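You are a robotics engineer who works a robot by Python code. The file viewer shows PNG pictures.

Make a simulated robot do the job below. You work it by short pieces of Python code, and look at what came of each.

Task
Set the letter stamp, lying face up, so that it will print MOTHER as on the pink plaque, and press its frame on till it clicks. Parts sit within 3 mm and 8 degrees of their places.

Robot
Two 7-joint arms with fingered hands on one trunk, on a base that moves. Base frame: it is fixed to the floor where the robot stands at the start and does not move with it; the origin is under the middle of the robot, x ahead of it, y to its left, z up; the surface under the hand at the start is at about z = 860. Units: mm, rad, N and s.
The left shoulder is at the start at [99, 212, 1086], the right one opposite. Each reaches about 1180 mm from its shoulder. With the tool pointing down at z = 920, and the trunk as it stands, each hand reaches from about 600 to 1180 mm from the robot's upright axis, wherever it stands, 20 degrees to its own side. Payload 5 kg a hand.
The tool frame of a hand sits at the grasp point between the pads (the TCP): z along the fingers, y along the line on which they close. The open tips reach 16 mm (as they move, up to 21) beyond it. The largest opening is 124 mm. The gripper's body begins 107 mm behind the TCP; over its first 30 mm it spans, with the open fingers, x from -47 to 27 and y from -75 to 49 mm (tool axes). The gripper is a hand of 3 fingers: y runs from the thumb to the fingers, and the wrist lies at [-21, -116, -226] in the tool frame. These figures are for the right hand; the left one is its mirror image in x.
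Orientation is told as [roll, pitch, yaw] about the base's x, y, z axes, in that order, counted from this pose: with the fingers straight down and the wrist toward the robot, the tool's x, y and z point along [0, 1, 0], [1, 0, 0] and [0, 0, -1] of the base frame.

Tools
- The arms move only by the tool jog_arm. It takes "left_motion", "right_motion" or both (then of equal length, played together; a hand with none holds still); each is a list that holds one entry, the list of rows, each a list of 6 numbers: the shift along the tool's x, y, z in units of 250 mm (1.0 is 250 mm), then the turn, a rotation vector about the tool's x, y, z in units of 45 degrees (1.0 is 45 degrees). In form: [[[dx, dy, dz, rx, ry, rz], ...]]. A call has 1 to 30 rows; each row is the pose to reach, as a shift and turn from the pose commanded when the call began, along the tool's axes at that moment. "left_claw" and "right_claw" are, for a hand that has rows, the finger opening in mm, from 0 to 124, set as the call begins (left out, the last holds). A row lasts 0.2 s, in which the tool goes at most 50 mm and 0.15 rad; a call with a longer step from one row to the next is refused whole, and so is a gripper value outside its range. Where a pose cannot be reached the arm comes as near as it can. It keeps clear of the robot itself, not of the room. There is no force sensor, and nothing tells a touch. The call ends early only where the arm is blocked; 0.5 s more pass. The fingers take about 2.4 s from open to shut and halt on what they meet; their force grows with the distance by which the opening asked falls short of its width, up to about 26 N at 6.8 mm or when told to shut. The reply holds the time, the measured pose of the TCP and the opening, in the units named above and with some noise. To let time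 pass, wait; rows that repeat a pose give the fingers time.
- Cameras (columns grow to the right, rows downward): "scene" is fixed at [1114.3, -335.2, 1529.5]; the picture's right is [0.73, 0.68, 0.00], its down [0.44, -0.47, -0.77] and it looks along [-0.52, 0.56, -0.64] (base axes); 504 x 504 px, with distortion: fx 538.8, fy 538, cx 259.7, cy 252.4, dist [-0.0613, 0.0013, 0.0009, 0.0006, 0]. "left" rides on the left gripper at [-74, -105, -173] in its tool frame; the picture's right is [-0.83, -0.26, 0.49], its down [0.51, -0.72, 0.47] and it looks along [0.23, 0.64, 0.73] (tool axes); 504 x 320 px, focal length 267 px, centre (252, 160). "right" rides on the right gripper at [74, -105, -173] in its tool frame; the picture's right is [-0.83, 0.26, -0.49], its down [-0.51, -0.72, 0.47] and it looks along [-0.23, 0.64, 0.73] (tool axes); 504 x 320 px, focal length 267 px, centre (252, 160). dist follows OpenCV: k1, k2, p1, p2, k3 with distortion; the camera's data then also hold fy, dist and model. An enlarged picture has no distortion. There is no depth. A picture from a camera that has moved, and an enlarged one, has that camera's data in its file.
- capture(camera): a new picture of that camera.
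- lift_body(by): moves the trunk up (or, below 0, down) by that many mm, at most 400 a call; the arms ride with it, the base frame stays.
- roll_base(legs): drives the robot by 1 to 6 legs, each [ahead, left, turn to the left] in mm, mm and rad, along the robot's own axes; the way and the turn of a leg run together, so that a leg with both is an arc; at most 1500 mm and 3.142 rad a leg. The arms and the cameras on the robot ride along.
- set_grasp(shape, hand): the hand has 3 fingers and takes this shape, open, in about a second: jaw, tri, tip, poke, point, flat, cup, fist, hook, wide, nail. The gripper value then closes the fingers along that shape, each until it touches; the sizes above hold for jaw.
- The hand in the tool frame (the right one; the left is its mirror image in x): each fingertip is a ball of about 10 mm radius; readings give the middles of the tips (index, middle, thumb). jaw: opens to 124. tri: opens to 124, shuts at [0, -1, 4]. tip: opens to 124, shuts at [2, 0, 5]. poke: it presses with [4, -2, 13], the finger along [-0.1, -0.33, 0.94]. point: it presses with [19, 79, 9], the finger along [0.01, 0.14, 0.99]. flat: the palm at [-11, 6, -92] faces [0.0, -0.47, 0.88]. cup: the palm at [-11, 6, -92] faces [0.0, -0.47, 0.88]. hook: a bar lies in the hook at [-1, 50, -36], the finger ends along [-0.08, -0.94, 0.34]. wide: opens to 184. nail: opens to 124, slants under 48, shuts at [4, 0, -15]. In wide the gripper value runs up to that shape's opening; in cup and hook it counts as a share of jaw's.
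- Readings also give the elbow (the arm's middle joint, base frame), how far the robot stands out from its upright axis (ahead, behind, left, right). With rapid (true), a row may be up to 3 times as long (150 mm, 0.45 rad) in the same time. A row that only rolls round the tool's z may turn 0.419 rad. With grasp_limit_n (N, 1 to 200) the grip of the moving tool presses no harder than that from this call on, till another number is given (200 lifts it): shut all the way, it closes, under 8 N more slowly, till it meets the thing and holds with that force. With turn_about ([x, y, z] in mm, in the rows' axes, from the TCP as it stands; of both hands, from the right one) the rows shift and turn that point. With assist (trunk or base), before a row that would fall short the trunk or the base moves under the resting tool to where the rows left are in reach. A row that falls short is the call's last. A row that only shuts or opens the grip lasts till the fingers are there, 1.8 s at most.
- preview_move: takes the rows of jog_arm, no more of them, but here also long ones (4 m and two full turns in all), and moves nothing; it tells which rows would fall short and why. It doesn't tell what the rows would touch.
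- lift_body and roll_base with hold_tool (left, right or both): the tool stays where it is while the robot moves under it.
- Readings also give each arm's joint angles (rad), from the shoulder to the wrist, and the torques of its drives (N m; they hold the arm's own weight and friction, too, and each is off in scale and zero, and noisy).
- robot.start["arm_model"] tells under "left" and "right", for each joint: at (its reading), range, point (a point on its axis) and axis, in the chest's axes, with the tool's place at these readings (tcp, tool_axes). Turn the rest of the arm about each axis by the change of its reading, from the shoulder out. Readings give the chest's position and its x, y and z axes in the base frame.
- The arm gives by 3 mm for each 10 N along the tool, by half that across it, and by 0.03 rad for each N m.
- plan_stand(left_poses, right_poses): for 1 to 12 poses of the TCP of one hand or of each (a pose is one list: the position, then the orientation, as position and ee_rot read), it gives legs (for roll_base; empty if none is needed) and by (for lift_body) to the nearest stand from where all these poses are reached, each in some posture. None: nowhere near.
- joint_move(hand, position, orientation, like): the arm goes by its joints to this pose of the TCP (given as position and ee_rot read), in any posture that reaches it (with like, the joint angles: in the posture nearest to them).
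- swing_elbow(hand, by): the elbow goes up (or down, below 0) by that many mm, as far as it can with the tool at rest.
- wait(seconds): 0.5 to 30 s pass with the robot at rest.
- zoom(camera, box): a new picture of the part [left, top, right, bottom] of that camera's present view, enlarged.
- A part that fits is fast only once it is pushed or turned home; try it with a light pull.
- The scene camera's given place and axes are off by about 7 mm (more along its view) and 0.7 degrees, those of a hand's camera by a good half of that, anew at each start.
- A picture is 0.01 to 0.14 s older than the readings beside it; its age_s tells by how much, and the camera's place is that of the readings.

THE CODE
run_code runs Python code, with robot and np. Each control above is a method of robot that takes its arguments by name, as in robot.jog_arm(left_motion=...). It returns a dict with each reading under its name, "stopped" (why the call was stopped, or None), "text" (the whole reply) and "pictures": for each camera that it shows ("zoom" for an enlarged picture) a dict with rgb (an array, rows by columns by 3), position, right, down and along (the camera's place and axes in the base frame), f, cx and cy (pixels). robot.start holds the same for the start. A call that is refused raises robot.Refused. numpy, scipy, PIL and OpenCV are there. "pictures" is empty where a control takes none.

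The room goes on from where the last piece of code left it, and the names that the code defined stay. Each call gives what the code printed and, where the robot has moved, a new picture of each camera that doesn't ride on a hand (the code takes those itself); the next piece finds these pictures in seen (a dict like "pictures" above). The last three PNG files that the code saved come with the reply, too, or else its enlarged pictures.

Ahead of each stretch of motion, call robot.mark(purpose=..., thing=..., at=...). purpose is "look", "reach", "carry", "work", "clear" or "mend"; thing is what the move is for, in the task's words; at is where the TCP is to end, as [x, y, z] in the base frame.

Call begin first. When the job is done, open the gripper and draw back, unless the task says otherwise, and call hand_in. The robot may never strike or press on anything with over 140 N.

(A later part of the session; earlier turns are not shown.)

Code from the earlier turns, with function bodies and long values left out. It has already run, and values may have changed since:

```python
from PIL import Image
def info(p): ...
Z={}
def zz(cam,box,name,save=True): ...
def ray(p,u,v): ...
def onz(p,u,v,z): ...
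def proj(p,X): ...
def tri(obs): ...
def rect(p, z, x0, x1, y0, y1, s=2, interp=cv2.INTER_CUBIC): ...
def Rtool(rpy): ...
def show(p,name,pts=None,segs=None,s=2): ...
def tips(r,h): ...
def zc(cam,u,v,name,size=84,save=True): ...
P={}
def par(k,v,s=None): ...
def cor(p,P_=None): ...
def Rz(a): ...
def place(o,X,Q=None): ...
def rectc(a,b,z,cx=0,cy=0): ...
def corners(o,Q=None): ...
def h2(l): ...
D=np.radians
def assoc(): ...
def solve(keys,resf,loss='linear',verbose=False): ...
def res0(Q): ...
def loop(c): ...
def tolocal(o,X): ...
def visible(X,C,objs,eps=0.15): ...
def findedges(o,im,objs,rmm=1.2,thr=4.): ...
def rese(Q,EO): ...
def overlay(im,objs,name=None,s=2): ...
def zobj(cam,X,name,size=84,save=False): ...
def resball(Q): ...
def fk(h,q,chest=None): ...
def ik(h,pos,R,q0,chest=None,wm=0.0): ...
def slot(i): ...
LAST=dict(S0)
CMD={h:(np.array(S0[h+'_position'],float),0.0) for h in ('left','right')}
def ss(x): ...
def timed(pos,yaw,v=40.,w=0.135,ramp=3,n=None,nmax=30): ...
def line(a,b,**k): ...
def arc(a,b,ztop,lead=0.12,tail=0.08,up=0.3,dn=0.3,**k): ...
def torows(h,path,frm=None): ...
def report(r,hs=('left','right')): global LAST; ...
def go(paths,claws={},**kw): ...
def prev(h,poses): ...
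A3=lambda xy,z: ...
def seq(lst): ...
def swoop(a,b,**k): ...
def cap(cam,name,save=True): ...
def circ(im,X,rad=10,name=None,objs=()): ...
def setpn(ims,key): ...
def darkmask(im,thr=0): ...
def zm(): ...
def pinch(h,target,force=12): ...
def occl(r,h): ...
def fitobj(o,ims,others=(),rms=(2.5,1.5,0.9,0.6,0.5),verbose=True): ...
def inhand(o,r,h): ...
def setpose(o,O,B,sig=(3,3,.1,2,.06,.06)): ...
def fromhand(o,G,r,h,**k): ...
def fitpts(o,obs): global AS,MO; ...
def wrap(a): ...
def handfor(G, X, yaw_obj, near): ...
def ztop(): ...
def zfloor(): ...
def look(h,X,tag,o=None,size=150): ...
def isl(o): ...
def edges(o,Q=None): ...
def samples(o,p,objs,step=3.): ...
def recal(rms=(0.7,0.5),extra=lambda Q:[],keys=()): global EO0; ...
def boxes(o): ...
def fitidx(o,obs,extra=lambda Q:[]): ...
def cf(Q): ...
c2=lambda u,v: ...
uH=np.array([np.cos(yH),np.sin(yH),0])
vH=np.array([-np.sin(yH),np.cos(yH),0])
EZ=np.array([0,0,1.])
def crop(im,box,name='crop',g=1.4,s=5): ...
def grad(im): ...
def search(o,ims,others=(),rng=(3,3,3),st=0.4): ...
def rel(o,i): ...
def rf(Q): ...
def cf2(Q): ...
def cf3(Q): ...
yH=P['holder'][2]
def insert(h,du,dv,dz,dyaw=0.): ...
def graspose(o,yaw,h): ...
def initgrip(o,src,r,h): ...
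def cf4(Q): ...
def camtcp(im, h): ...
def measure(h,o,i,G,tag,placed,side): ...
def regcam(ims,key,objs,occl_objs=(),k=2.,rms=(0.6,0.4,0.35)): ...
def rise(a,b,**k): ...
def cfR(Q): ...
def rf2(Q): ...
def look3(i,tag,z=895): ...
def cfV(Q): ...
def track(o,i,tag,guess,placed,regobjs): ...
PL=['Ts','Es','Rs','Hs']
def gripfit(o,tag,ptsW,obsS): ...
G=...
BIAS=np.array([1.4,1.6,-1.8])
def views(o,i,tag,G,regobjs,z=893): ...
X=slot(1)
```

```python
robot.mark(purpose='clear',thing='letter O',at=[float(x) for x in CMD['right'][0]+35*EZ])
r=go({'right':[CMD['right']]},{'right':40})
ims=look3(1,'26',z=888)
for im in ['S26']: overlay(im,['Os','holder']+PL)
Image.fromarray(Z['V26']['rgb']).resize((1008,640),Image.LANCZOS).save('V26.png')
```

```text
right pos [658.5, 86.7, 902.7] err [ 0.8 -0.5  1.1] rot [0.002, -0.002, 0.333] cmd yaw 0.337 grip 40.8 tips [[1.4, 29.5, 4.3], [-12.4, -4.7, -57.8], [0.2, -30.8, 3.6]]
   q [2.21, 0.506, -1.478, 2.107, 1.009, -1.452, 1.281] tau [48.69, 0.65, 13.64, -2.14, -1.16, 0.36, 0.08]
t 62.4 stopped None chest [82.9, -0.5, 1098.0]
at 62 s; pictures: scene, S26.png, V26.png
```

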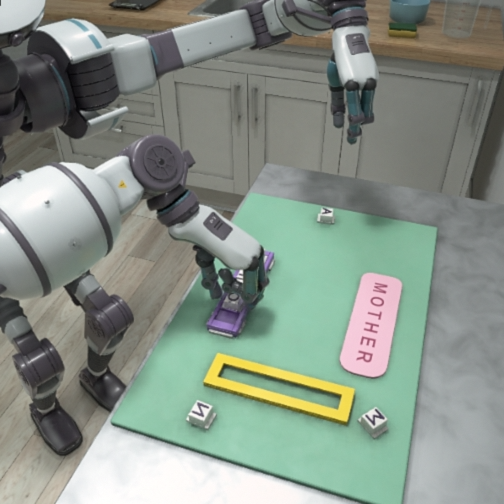

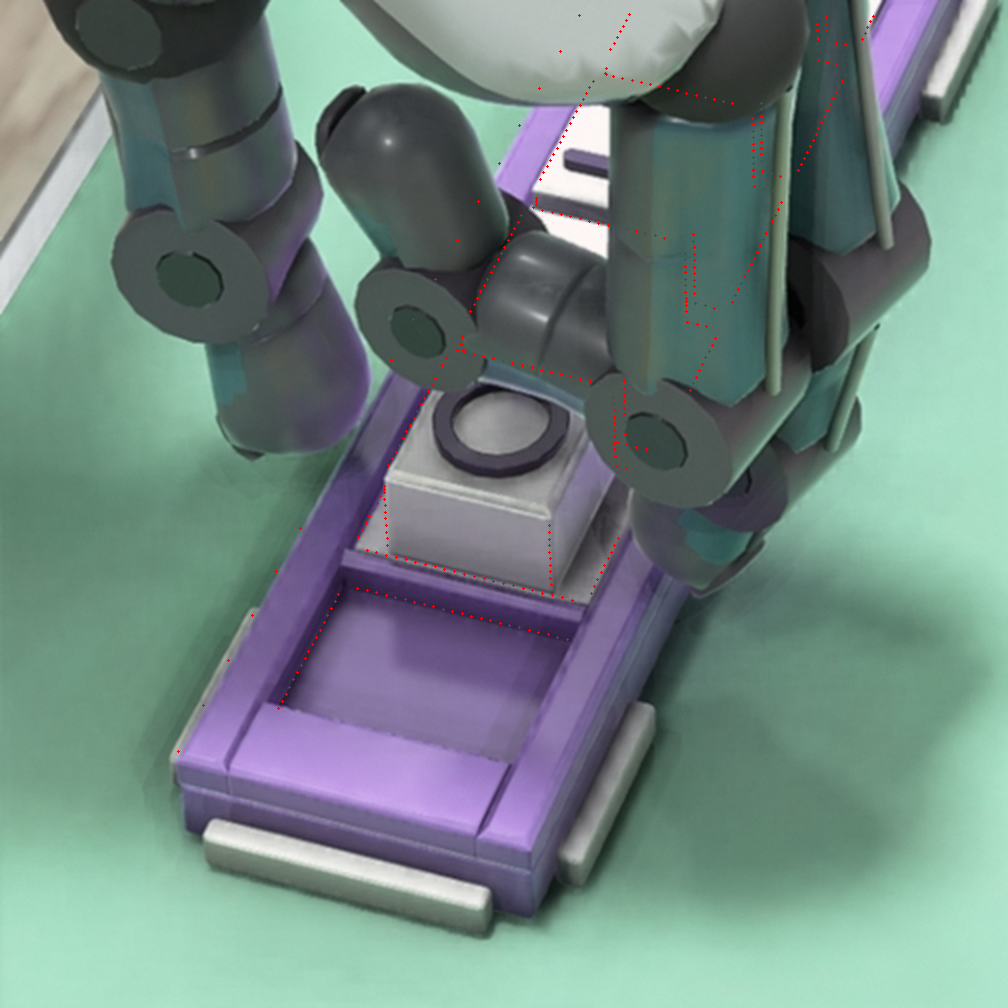

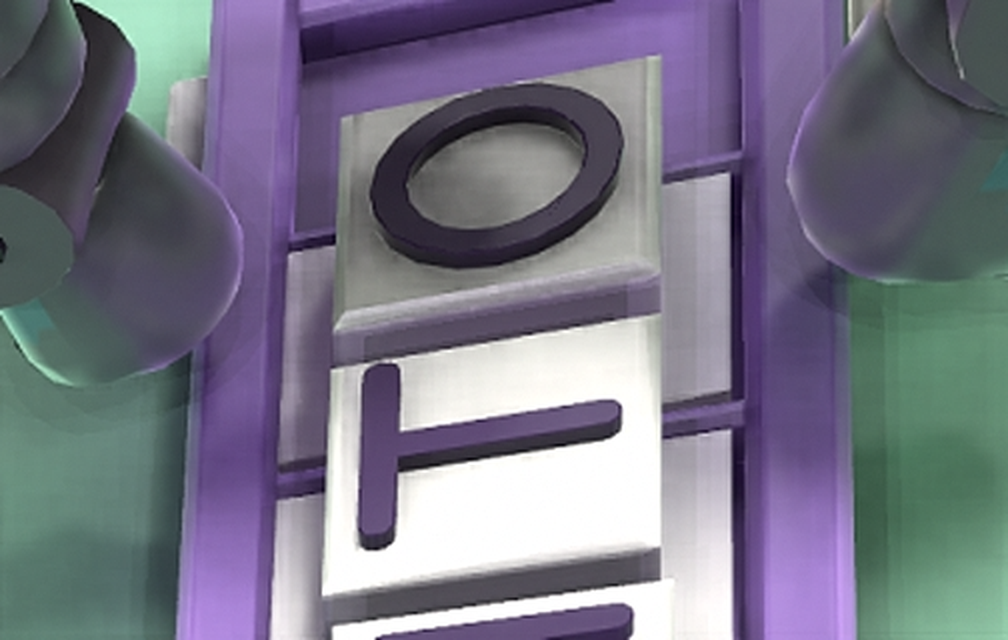

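```python
PL=['Ts','Es','Rs','Hs','Os']
yM=P['M'][2]-D(4)
tgM=(A3(P['M'],zm()+20.5)+Rtool([0,0,yM])@np.array([-1.0,0.,0]),yM)
robot.mark(purpose='reach',thing='letter M',at=[float(x) for x in tgM[0]])
path=arc(CMD['right'],(tgM[0]+20*EZ,yM),938,lead=0.12,tail=0.08,up=0.24,dn=0.24,v=38,ramp=4); print(len(path),[np.round(p).tolist() for p,y in path])
r=go({'right':path},{'right':34})
```

```text
13 [[658.0, 87.0, 910.0], [658.0, 87.0, 928.0], [678.0, 86.0, 938.0], [713.0, 83.0, 938.0], [747.0, 80.0, 938.0], [782.0, 77.0, 938.0], [816.0, 74.0, 938.0], [850.0, 71.0, 938.0], [885.0, 68.0, 938.0], [919.0, 66.0, 938.0], [945.0, 63.0, 934.0], [953.0, 63.0, 921.0], [953.0, 63.0, 912.0]]
right pos [954.4, 62.0, 912.1] err [ 1.8 -0.8  0. ] rot [0.001, -0.002, -0.31] cmd yaw -0.312 grip 33.9 tips [[0.7, 26.4, 5.0], [-13.5, -4.0, -57.3], [0.1, -28.0, 4.3]]
   q [2.238, 0.213, -1.511, 1.229, 0.955, -1.484, 1.332] tau [63.14, 1.2, 13.12, -2.55, -1.1, 0.22, 0.09]
t 65.5 stopped None chest [83.0, -0.6, 1097.8]
at 65 s; pictures: scene
```

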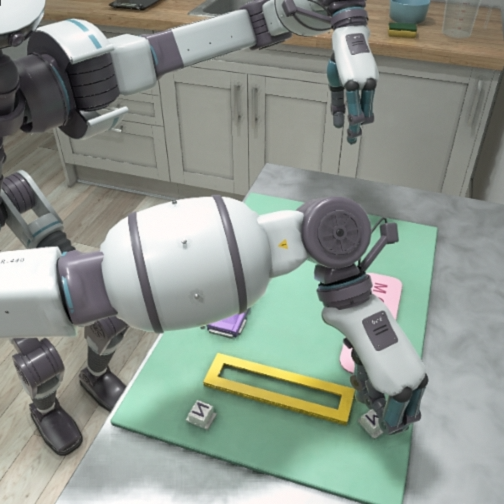

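```python
ims=look('right',A3(P['M'],893),'27',size=190)
regcam(['W27'],'pn27',['M','frame'])
pc,Rc=camtcp('W27','right'); print(pc.round(1),CMD['right'][0].round(1),LAST['right_position'])
tp=pc-Rc@np.array([0.3,1.0,-0.7])+np.array(LAST['right_fingertips'])@Rc.T
for im in ims: circ(im,tp[[0,2]],objs=['M','frame'])
print(tolocal('M',tp[[0,2]]).round(1),tolocal('frame',tp[[0,2]]).round(1))
zobj('scene',A3(slot(1),885),'S27a'); zobj('scene',A3(slot(4),885),'S27b'); zobj('left',A3(slot(4),885),'V27a',110); zobj('left',A3(slot(1),885),'V27b',100)
overlay('S27a',['holder']+PL)
```

```text
cam search [ 0.25 -1.25  1.  ]
pn27 [ 0.0735 -0.9761  0.9464  0.001   0.0001  0.0002] [('W27', 'M', 54, 0.51), ('W27', 'frame', 15, 0.8)]
[955.   63.4 912.3] [952.6  62.8 912.1] [954.4, 62.0, 912.1]
[[ 27.5  -1.2  35.1]
 [-26.8   1.9  35.7]] [[ 35.7 160.3  35.1]
 [ -0.9 120.   35.7]]
at 65 s; pictures: W27.png, S27.png, S27a.png
```

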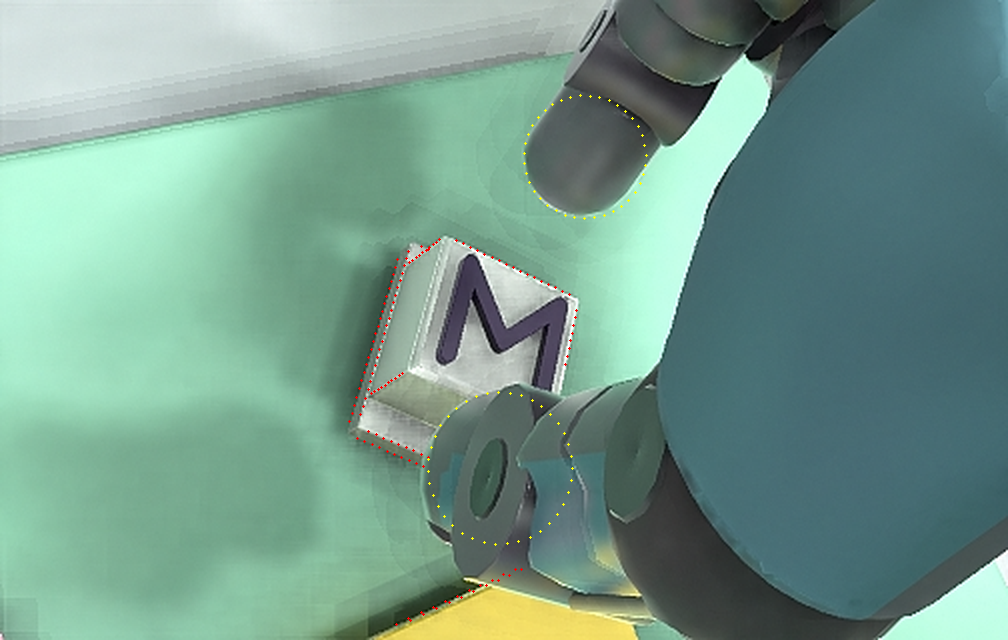

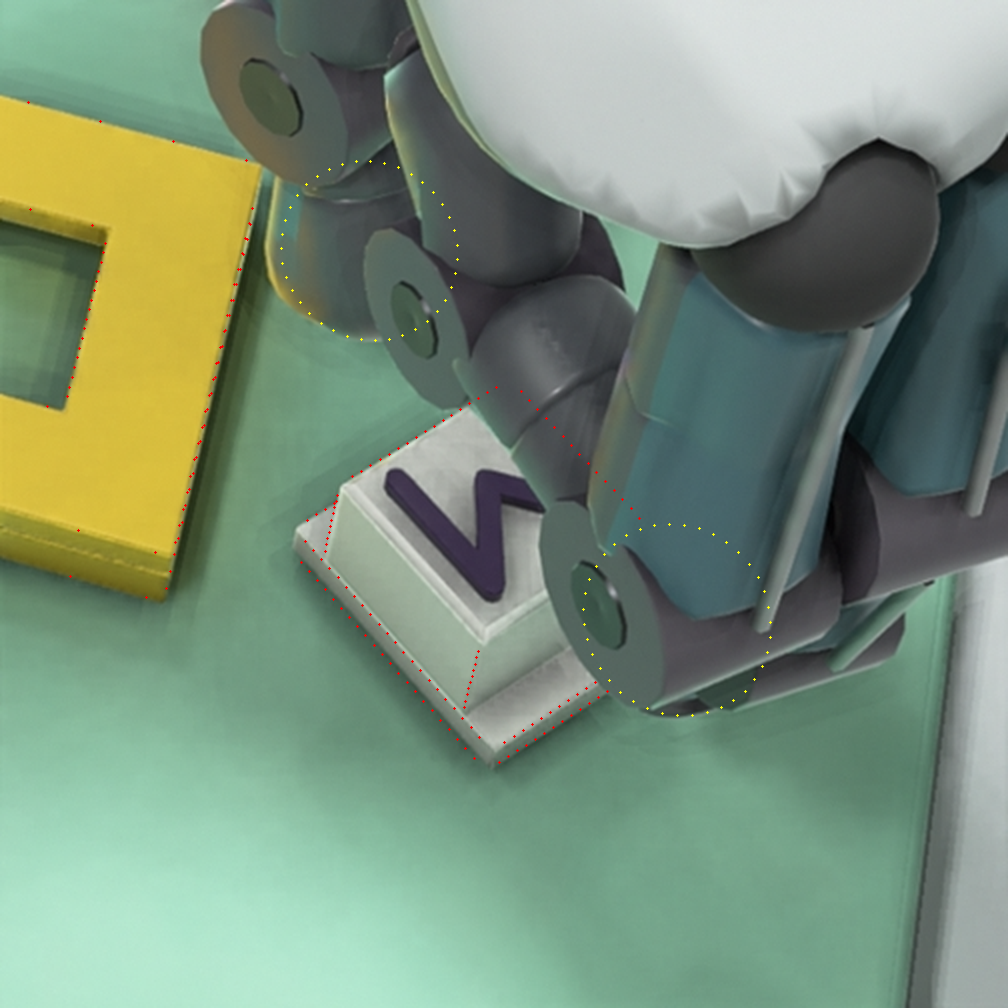

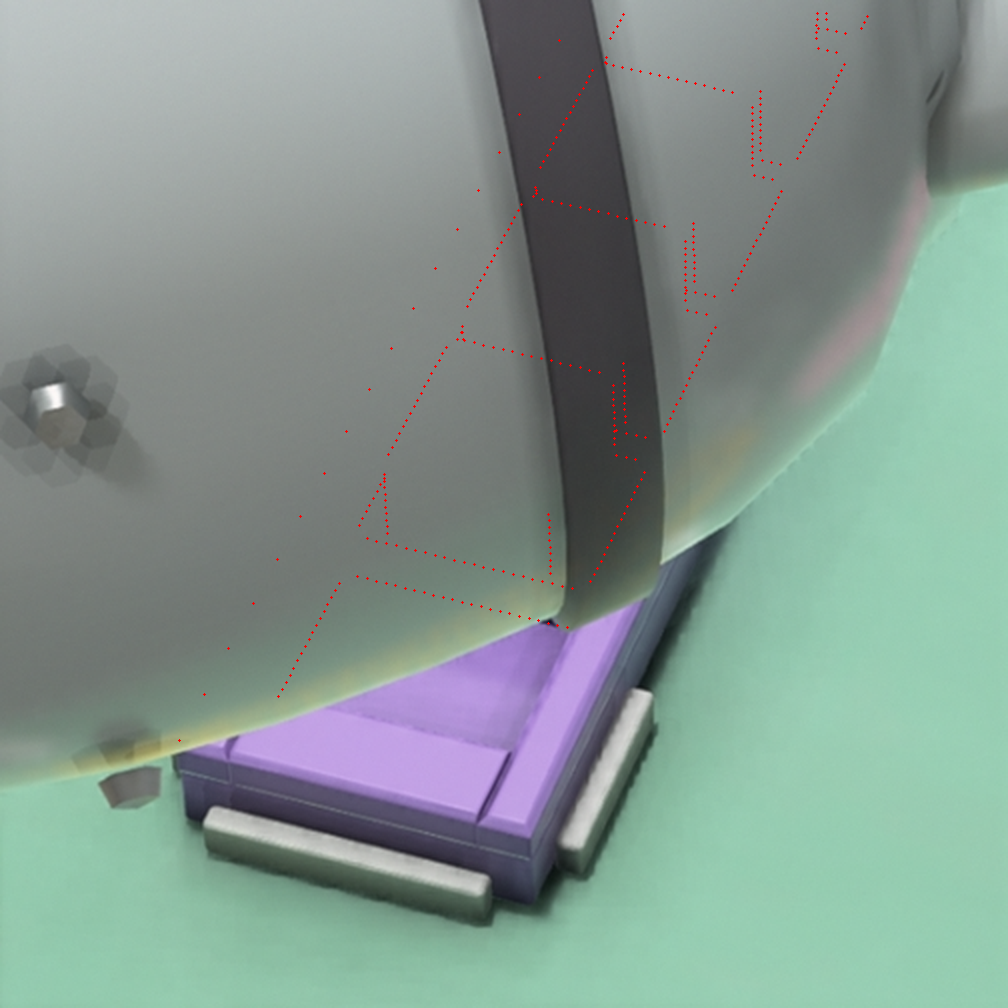

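```python
tg=(CMD['right'][0]+Rtool([0,0,yM])@np.array([-0.3,0.,19.0]),yM)
r=pinch('right',tg,9)
ims=look('right',A3(P['M'],885),'28')
initgrip('Mh','M',r,'right')
for im in ims: overlay(im,['Mh','frame'])
```

```text
right pos [952.6, 62.3, 893.7] err [ 0.1 -0.3  0.6] rot [0.001, 0.0, -0.31] cmd yaw -0.312 grip 33.9 tips [[0.7, 26.4, 5.0], [-13.5, -4.0, -57.3], [0.1, -28.0, 4.3]]
   q [2.215, 0.215, -1.517, 1.234, 0.935, -1.473, 1.342] tau [65.11, 0.84, 11.63, -0.15, -1.15, 0.46, 0.02]
t 66.4 stopped None chest [83.0, -0.5, 1097.8]
right pos [952.3, 62.0, 894.4] err [-0.2 -0.6  1.3] rot [0.001, 0.0, -0.31] cmd yaw -0.312 grip 22.9 tips [[1.5, 20.1, 5.2], [-12.1, -3.8, -63.8], [-0.4, -19.9, 2.8]]
   q [2.215, 0.215, -1.515, 1.234, 0.937, -1.473, 1.342] tau [63.04, 0.07, 11.54, -1.54, -1.11, 0.32, -0.08]
t 67.9 stopped None chest [82.9, -0.5, 1097.8]
at 68 s; pictures: scene, W28.png, S28.png
```

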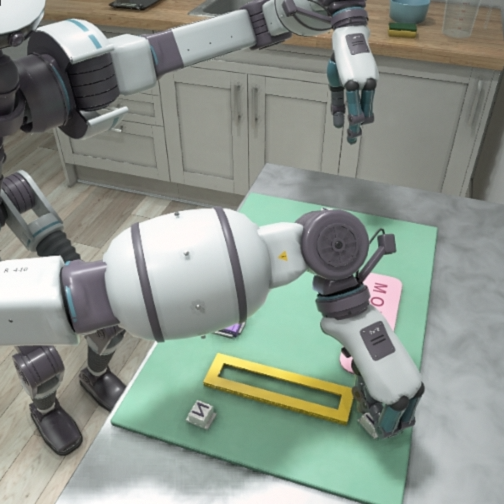

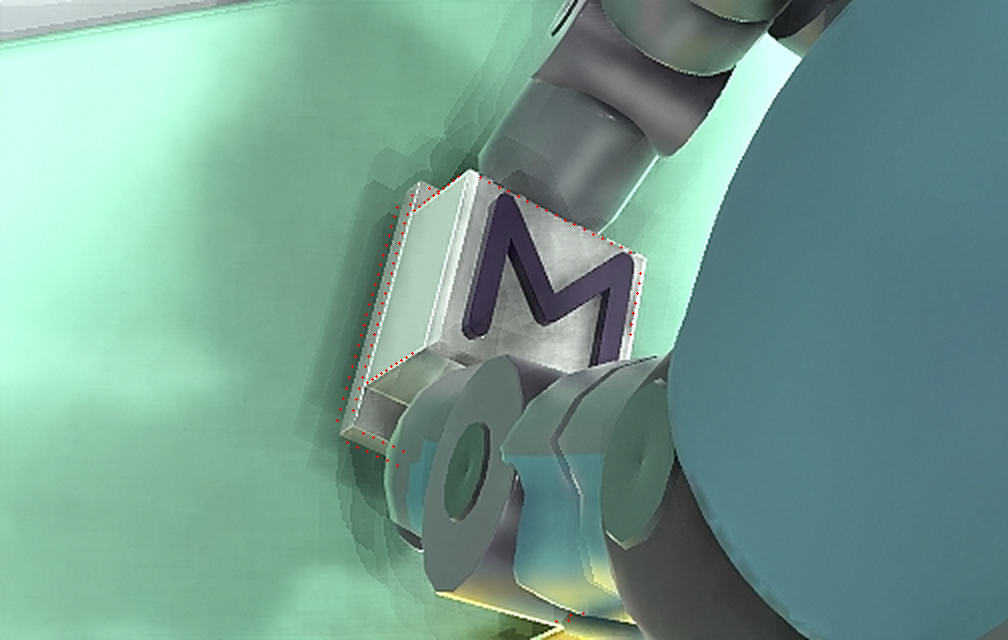

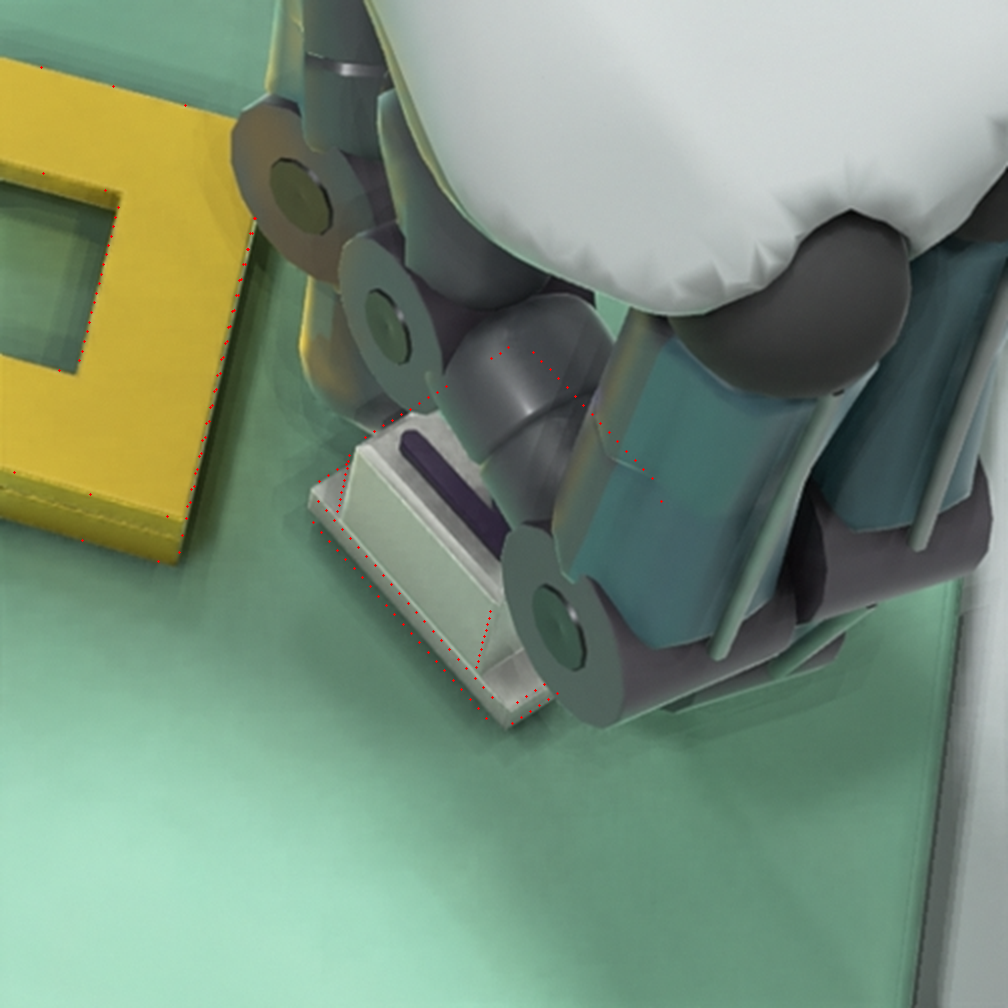

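```python
G=gripfit('Mh','28',[(647,257),(471,169),(427,346),(353,425),(340,434),(420,181)],[('S28',lambda Q:cf3(Q)[1:],[(356,452),(497,604),(311,491),(308,505),(512,711),(508,729)])])
BIAS=np.array([1.3,1.2,-2.2])
Gc=(G[0]+BIAS,G[1])
tg=handfor(Gc,A3(slot(0)+0.5*uH,ztop()+5),yH,D(25)); print(tg)
path=arc(CMD['right'],tg,934,lead=0.09,tail=0.11,up=0.2,dn=0.22,v=34,ramp=5); print(len(path),[np.round(p).tolist() for p,y in path])
robot.mark(purpose='carry',thing='letter M',at=[float(x) for x in tg[0]-9*EZ])
r=go({'right':path})
```

```text
cost 7.6140766137632045 36
Mh [953.245  64.441  -0.232   0.801   0.018   0.005] +- [0.214 0.4   0.006 0.549 0.011 0.008]
pn28 [-0.666 -0.079 -0.016  0.    -0.001  0.   ] +- [0.694 0.542 0.994 0.002 0.002 0.002]
[array([-0.7, -0.3,  1.5,  0.6,  0.5,  0.2,  0.6, -0.2, -1.3,  0.3, -0.7, -0.8]), array([ 0. , -2.1,  0.9, -0.1,  0.3, -0.6, -0.2,  2.7, -0.3, -0.1, -0.8,  1.1])]
[954.2  64.  894. ] in hand [ 0.1 -1.  21.7] [[ 0.077  0.997 -0.015]
 [ 0.997 -0.077  0.004]
 [ 0.003 -0.016 -1.   ]]
(array([672.0628412 ,  60.45680645, 911.02373761]), np.float64(0.3590050744727101))
14 [[953.0, 63.0, 900.0], [953.0, 63.0, 913.0], [947.0, 63.0, 932.0], [921.0, 62.0, 934.0], [887.0, 62.0, 934.0], [854.0, 62.0, 934.0], [820.0, 62.0, 934.0], [787.0, 61.0, 934.0], [753.0, 61.0, 934.0], [720.0, 61.0, 934.0], [693.0, 61.0, 934.0], [674.0, 60.0, 931.0], [672.0, 60.0, 918.0], [672.0, 60.0, 911.0]]
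right pos [674.5, 59.6, 912.8] err [ 2.4 -0.9  1.8] rot [0.002, -0.002, 0.354] cmd yaw 0.359 grip 20.4 tips [[1.5, 20.1, 5.2], [-12.2, -1.5, -71.2], [0.1, -18.8, 3.2]]
   q [2.21, 0.567, -1.464, 2.101, 1.035, -1.415, 1.203] tau [48.86, 0.25, 13.56, -0.82, -1.15, 0.64, -0.07]
t 71.1 stopped None chest [83.6, 0.1, 1099.3]
at 71 s; pictures: scene
```

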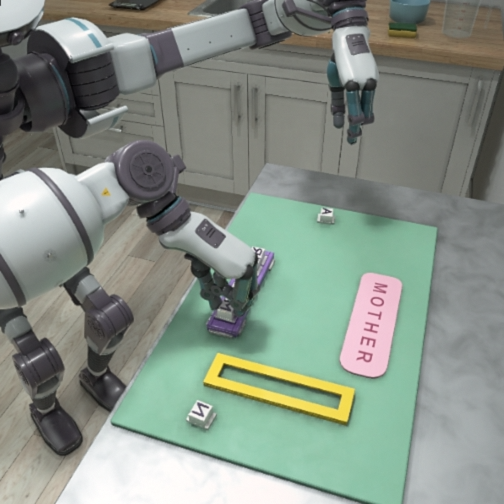

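```python
def moveholder(du,dv,dyaw):
    old={o:(tolocal('holder',place(o,np.zeros((1,3))))[0],P[o][2]-P['holder'][2]) for o in PL}
    P['holder']=P['holder']+np.array([*(du*uH+dv*vH)[:2],dyaw])
    for o,(X,y) in old.items():
        W=place('holder',X[None])[0]; P[o][:3]=[W[0],W[1],P['holder'][2]+y]
moveholder(0.3,0,0.003)
views('Mh',0,'29',G,['Os','Ts','Hs'])
```

```text
cam search [-1.5  -0.25  0.5 ]
pn29 [-1.8173 -0.2091  0.444   0.0002  0.001   0.002 ] [('W29', 'holder', 8, 1.32), ('W29', 'Os', 61, 0.98), ('W29', 'Ts', 22, 0.2), ('W29b', 'holder', 27, 1.21), ('W29b', 'Os', 60, 1.03), ('W29b', 'Ts', 52, 0.52), ('W29b', 'Hs', 47, 0.53)]
cam search [-0.25  1.25 -1.  ]
pnV29 [-0.2312  0.74   -0.4333 -0.0005  0.0007  0.0014] [('V29b', 'holder', 43, 0.58), ('V29b', 'Es', 38, 0.27), ('V29b', 'Rs', 75, 0.19)]
camtcp [674.2  62.  913.5]
Mh vs pocket u,v,z [ 1.35 -0.64 10.26] yaw -0.4 tilt [1.  0.1]
at 71 s; pictures: W29.png, S29.png, V29.png
```

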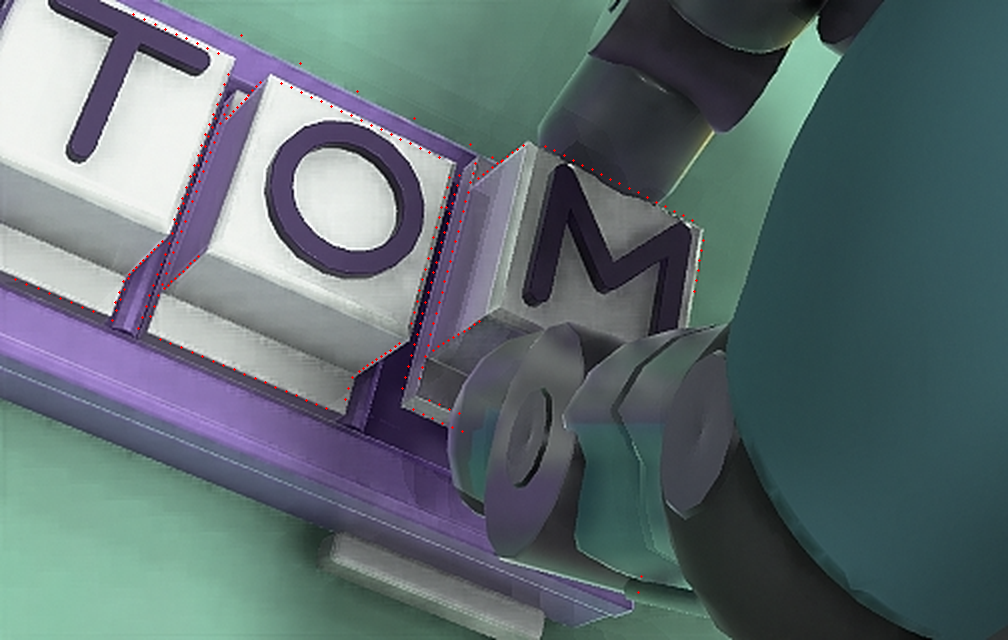

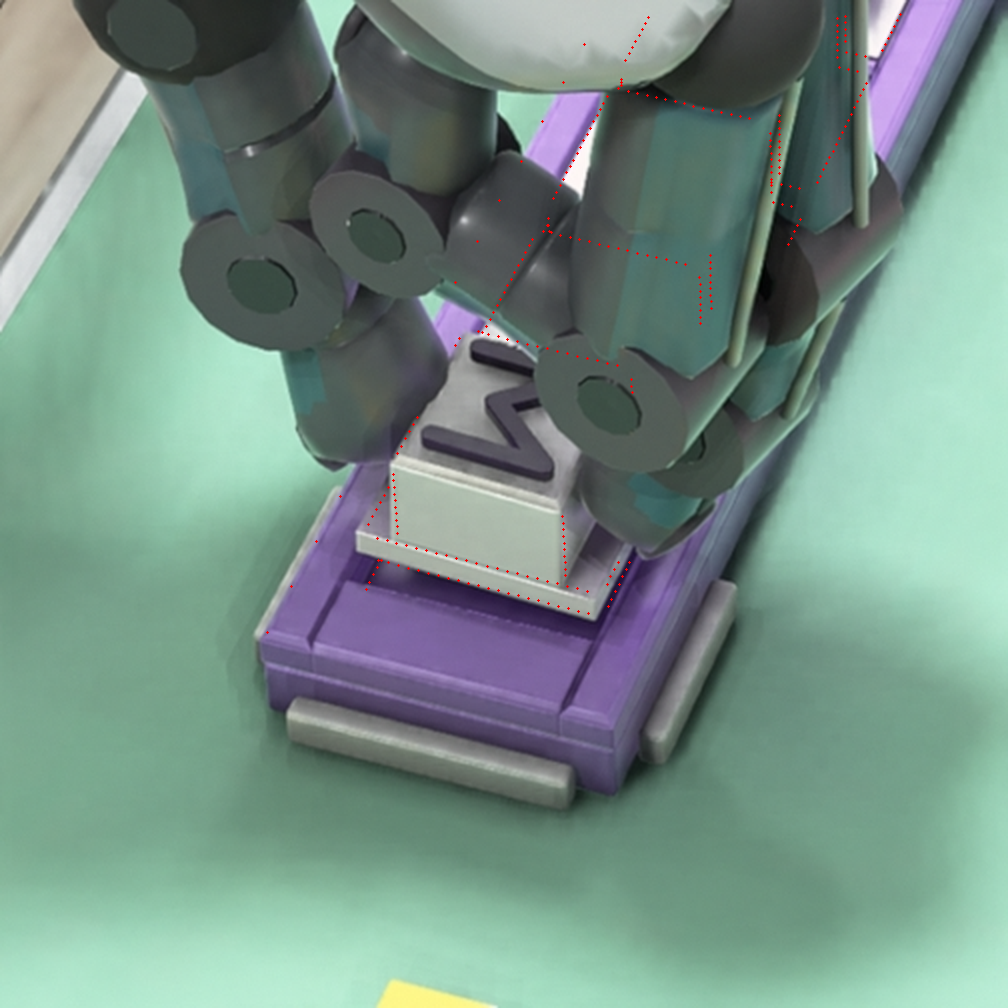

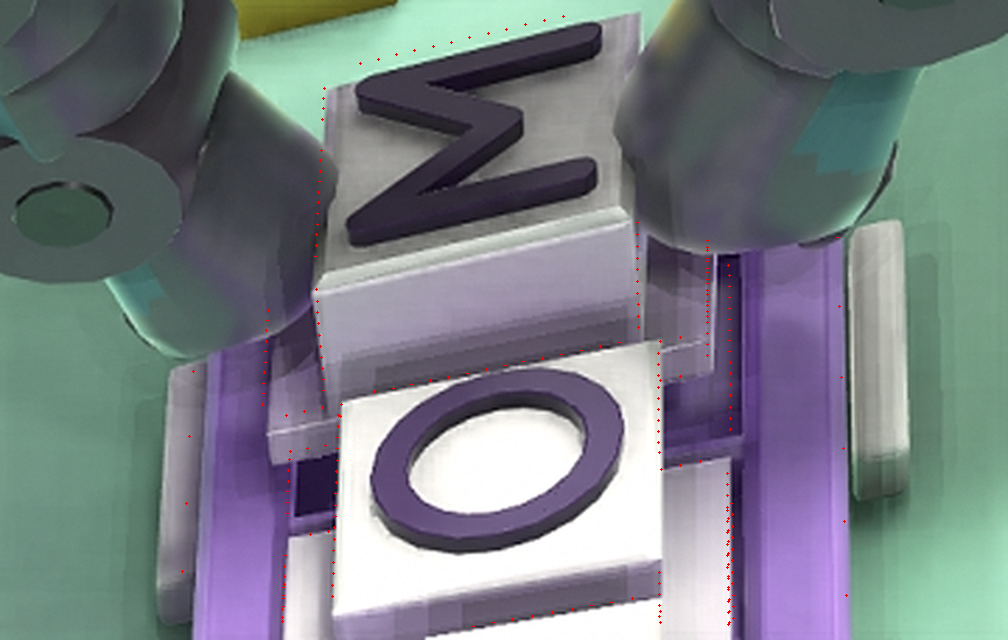

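```python
fitidx('Mh',[('W29',cfR,[(703,228),(529,142),(486,316),(414,401),(402,409),(479,156)]),
 ('S29',cf3,[(466,334),(391,465),(562,509),(356,531),(357,551),(597,599),(597,619)]),
 ('V29',cfV,[(326,89),(639,13),(316,291),(635,221),(269,435),(713,341),(273,466),(714,372)])])
X=rel('Mh',0)
# where the pocket's rim shows in the left and scene cameras, in the holder's model frame
for im,pts in [('V29',[(289,523),(745,442)]),('S29',[(342,579),(596,639)])]:
    q=cor(Z[im]); W=np.array([onz(q,u,v,ztop()) for u,v in h2(pts)]); print(im,tolocal('holder',W).round(2))
```

```text
[array([-1.9,  0.3, -1.7,  1.5, -2.4,  0.2, -0.9, -1. , -2.8,  0.6, -2.4,  1.7]), array([ 2. , -0.6,  1. , -1.8,  0.2, -0.2,  1.5,  1.1,  1.2,  2.5,  0.1,  0.8, -0.1,  2.1]), array([ 2.3, -4.7, -2.4, -4.7, -0.7, -0.7,  0.2, -2. , -0.4, -1.6, -0.2, -1.6,  0.1,  0.3,  0.2,  1.6])]
[672.9   61.26] 24.3 [19.5 -1.1  1.9]
Mh vs pocket u,v,z [ 0.73 -1.01  9.42] yaw -0.8 tilt [-1.1  1.9]
V29 [[ 16.7  -59.52  14.99]
 [-18.25 -58.92  14.99]]
S29 [[-19.14 -88.93  14.99]
 [ 16.92 -88.43  14.99]]
at 71 s; pictures: none, as the robot has not moved
```

```python
r=insert('right',-1.3,1.1,8.4,D(0.7))
ims=look3(0,'30',z=888); Z['V30']['pn']='pnV29'
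X=slot(0)-0.4*uH; par('Ms',[X[0],X[1],yH,10.1,0,0],[.6,.6,.02,.2,.003,.003])
for im in ['S30','V30']: overlay(im,['Ms','holder']+PL)
```

```text
right pos [670.7, 60.8, 903.5] err [ 0.3 -0.1  0.9] rot [0.002, -0.002, 0.368] cmd yaw 0.371 grip 20.5 tips [[1.5, 20.1, 5.2], [-12.2, -1.5, -71.2], [0.1, -18.8, 3.2]]
   q [2.197, 0.569, -1.47, 2.108, 1.023, -1.405, 1.197] tau [49.75, -1.31, 12.76, -1.17, -0.92, 0.6, -0.08]
t 72.2 stopped None chest [83.5, 0.2, 1099.3]
at 72 s; pictures: scene, S30.png, V30.png
```

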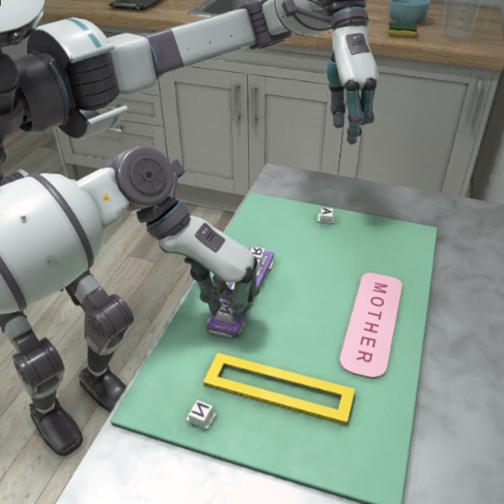

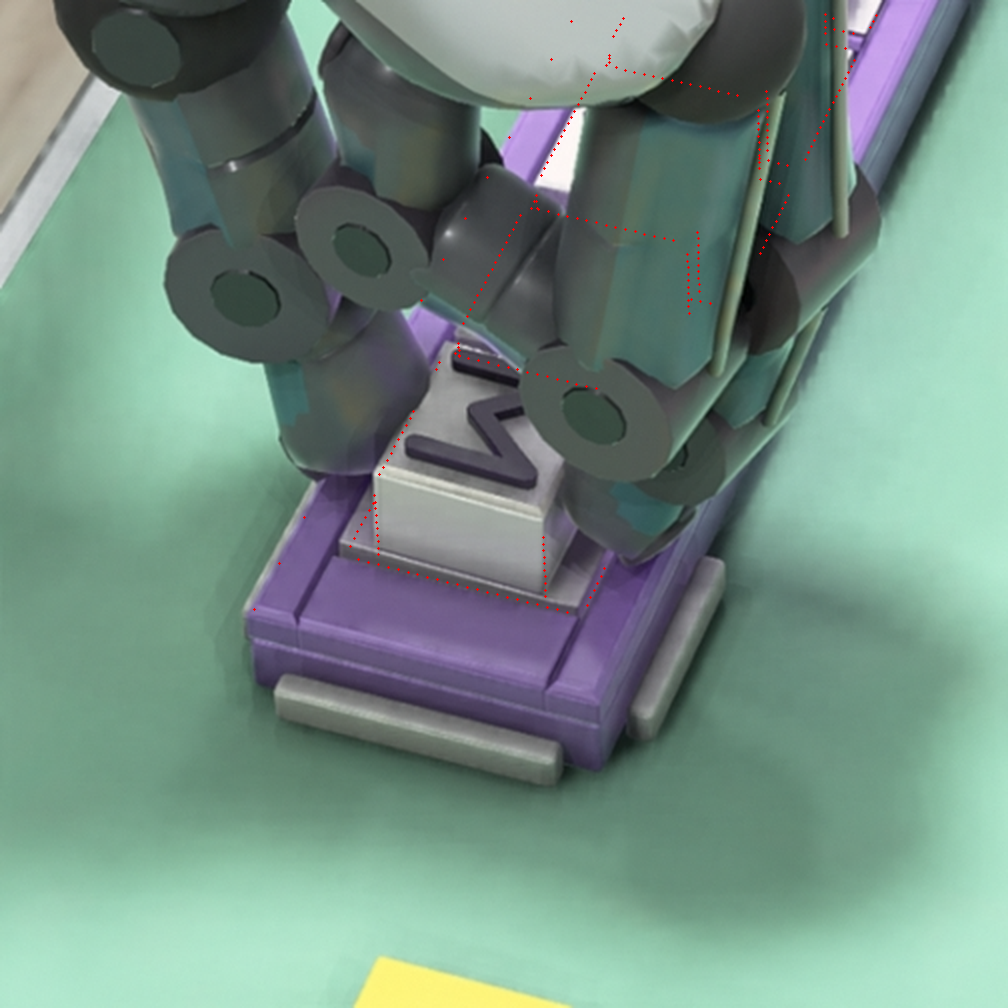

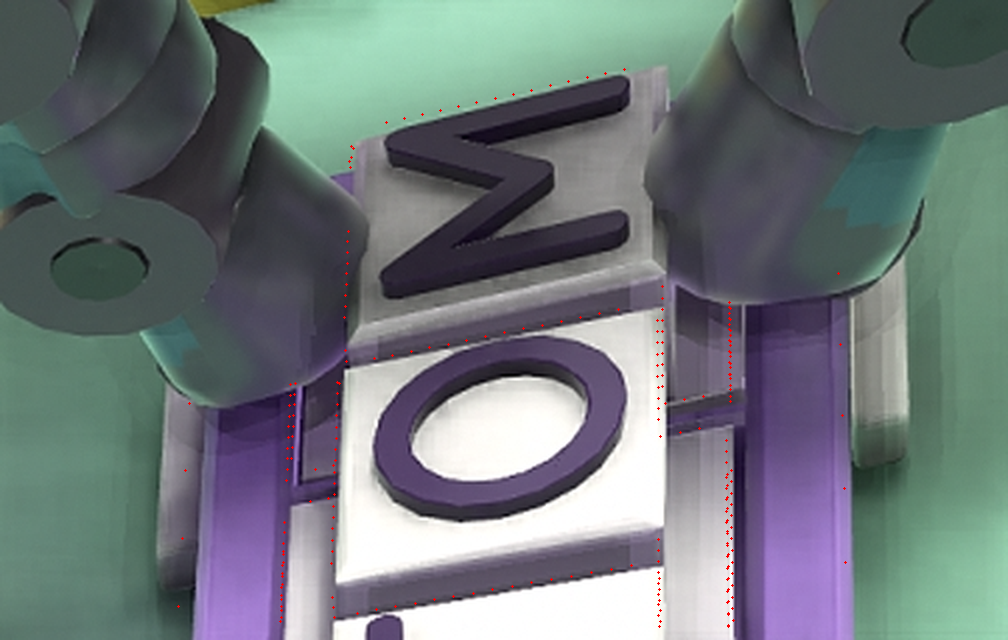

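```python
robot.mark(purpose='clear',thing='letter M',at=[float(x) for x in CMD['right'][0]+45*EZ])
r=go({'right':[CMD['right']]},{'right':40})
ims=look3(0,'31',z=888); Z['V31']['pn']='pnV29'
for im in ['S31','V31']: overlay(im,['Ms','holder']+PL)
for sg in (1,-1):
    q=np.array(LAST['right_joint angles'])
    for s in np.linspace(0,1,7)[1:]:
        q,e,mg=ik('right',CMD['right'][0]*(1-s)+s*A3(P['frame'],888),Rtool([0,0,yH+sg*s*np.pi/2]),q,LAST,wm=2)
    print(sg,q.round(2),round(e,2),round(mg,2),fk('right',q,LAST)[2][[3,5]].round(0))
```

```text
right pos [670.7, 60.9, 903.7] err [ 0.3 -0.   1.1] rot [0.002, -0.003, 0.368] cmd yaw 0.371 grip 42.5 tips [[2.0, 29.7, 5.3], [-14.1, -4.7, -58.3], [0.1, -30.6, 3.3]]
   q [2.197, 0.569, -1.47, 2.108, 1.023, -1.405, 1.197] tau [48.17, 0.95, 12.69, -1.64, -0.92, 0.44, -0.06]
t 73.7 stopped None chest [83.4, 0.3, 1099.3]
1 [ 2.11  0.39 -1.35  1.2   2.03 -1.48 -1.2 ] 0.0 0.53 [[ 554. -362. 1055.]
 [ 887.  -75. 1114.]]
-1 [ 2.55  0.17 -2.01  1.48  1.5  -1.7   2.34] 0.0 0.3 [[ 553. -260. 1237.]
 [ 751.  117. 1114.]]
at 74 s; pictures: scene, S31.png, V31.png
```

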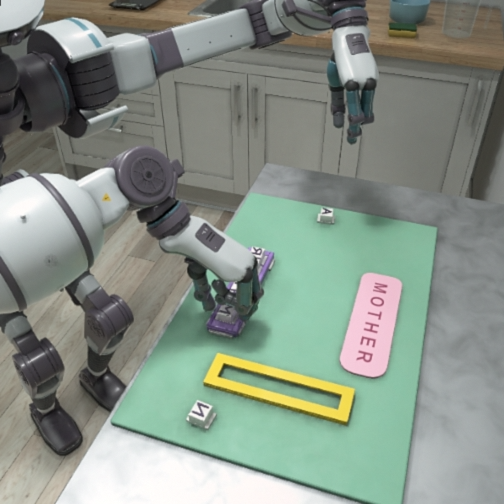

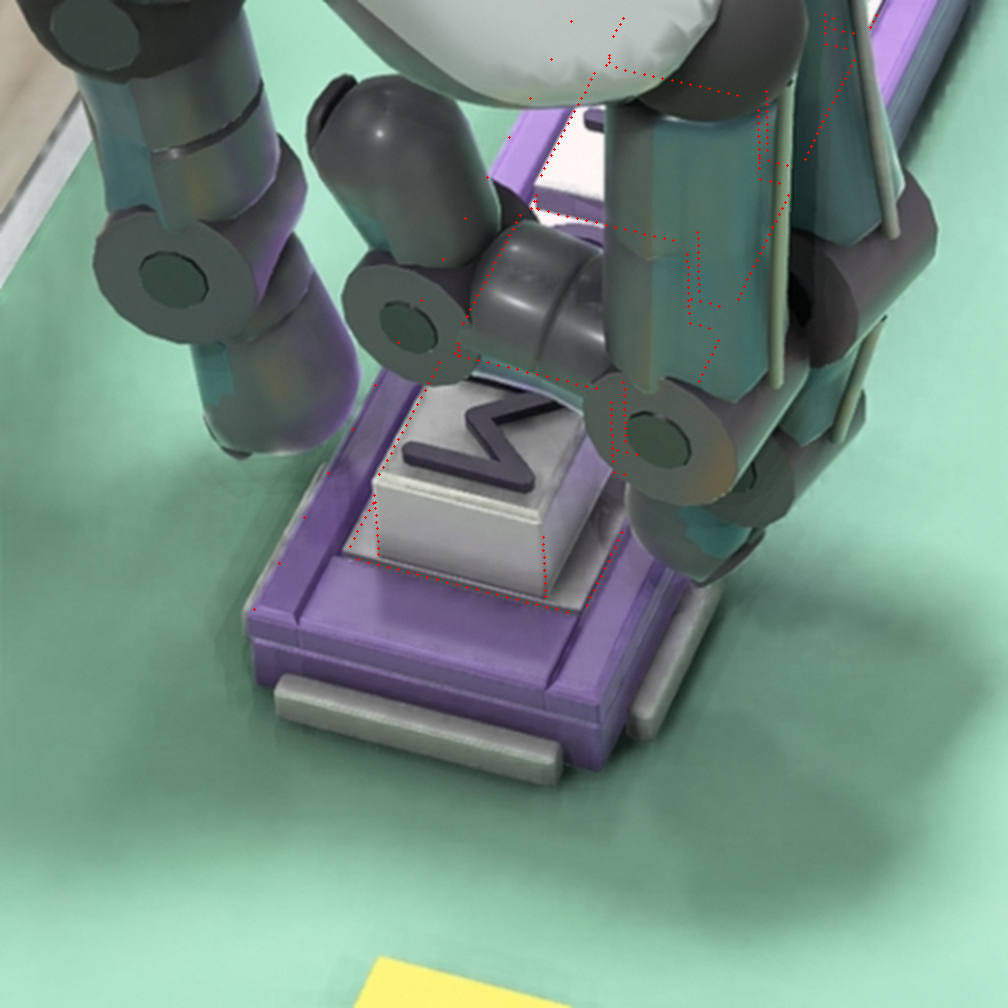

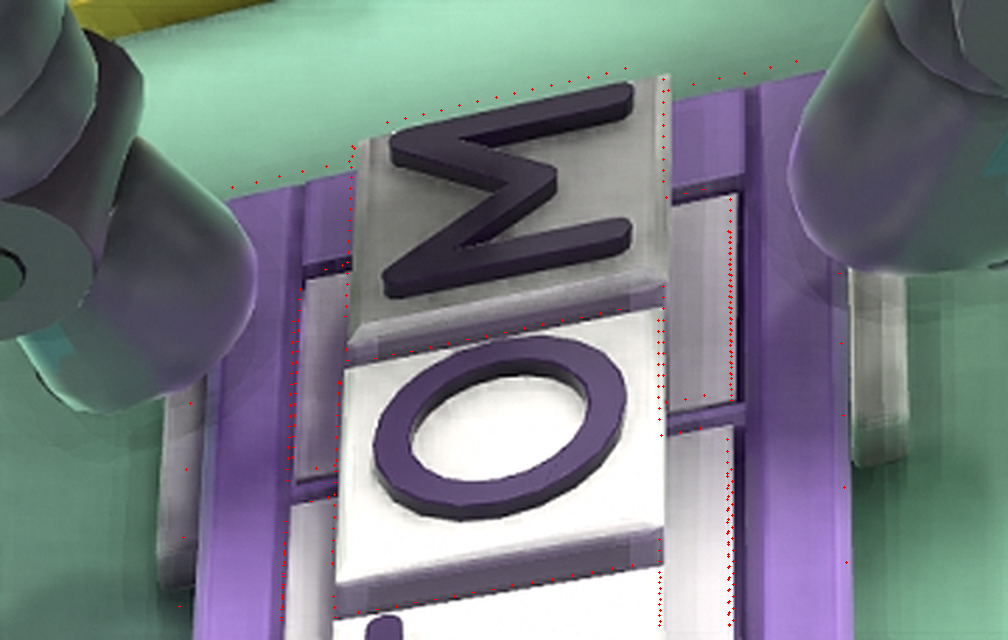

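```python
PL=['Ts','Es','Rs','Hs','Os','Ms']
yF=P['frame'][2]
tgF=(A3(P['frame'],888.)-Rtool([0,0,yF])@np.array([-1.5+1.0,0.7,0]),yF)
path=arc(CMD['right'],(A3(tgF[0],932),yF),940,lead=0.16,tail=0.0,up=0.3,dn=0.3,v=32,ramp=4); print(len(path),[np.round(p).tolist()+[round(np.degrees(y))] for p,y in path])
pv=robot.preview_move(right_motion=[[[float(x) for x in row] for row in torows('right',path+[tgF])]]); print(pv['text'])
if 'every row is in reach' in pv['text']:
    robot.mark(purpose='reach',thing='frame',at=[float(x) for x in tgF[0]])
    r=go({'right':path})
    r=robot.set_grasp(shape='jaw',hand='right'); report(r,['right'])
```

```text
16 [[670.0, 61.0, 910.0, 21], [670.0, 61.0, 925.0, 21], [676.0, 59.0, 939.0, 18], [689.0, 56.0, 940.0, 11], [701.0, 53.0, 940.0, 3], [714.0, 49.0, 940.0, -4], [726.0, 46.0, 940.0, -11], [739.0, 43.0, 940.0, -18], [751.0, 40.0, 940.0, -25], [763.0, 36.0, 940.0, -33], [776.0, 33.0, 940.0, -40], [788.0, 30.0, 940.0, -47], [801.0, 26.0, 939.0, -54], [810.0, 24.0, 937.0, -60], [816.0, 22.0, 935.0, -63], [819.0, 21.0, 932.0, -65]]
every row is in reach
right fingertips at the last pose, as now bent (base frame): [[833.0, -5.0, 884.0], [806.0, 20.0, 947.0], [806.0, 50.0, 886.0]]
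right pos [818.5, 20.7, 934.6] err [-0.6 -0.7  2.6] rot [-0.002, 0.001, -1.131] cmd yaw -1.134 grip 42.6 tips [[2.0, 29.7, 5.3], [-13.0, -3.9, -57.6], [0.1, -30.6, 3.3]]
   q [2.513, 0.206, -1.852, 1.464, 1.428, -1.841, 2.292] tau [57.77, 2.95, 11.07, -6.74, -1.21, -0.76, -0.04]
t 77.4 stopped None chest [82.6, 0.5, 1099.0]
right pos [818.3, 20.9, 933.6] err [-0.8 -0.5  1.6] rot [-0.002, 0.0, -1.129] cmd yaw -1.134 grip 114.9 tips [[9.1, 69.9, 3.9], [-16.5, 67.4, 5.4], [-0.4, -72.2, 1.9]]
   q [2.513, 0.206, -1.852, 1.466, 1.426, -1.841, 2.292] tau [59.56, 2.22, 11.43, -7.95, -1.15, -0.92, -0.18]
t 78.3 stopped None chest [82.8, 0.3, 1099.0]
at 78 s; pictures: scene
```

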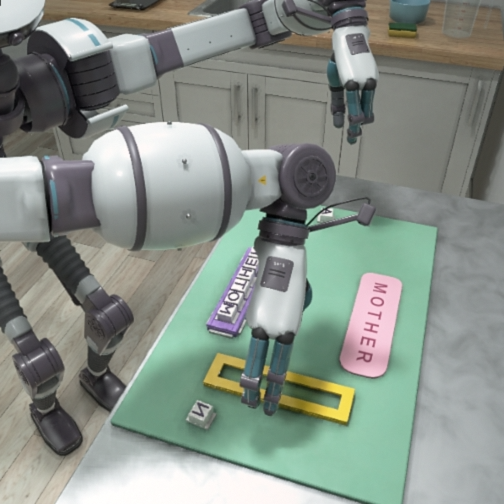

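```python
oc=occl(LAST,'right')
p=cap('right','R32',False); p['occ']=oc
p=zobj('right',A3(P['frame'],880),'W32',300); p['occ']=oc
p=zobj('scene',A3(P['frame'],895),'S32',170); p['occ']=oc
circ('W32',tips(LAST,'right'),objs=['frame']); circ('S32',tips(LAST,'right'),objs=['frame','holder']+PL)
zobj('left',A3(P['holder'],890),'V32',190); overlay('V32',[])
```

```text
at 82 s; pictures: W32.png, S32.png, V32.png
```

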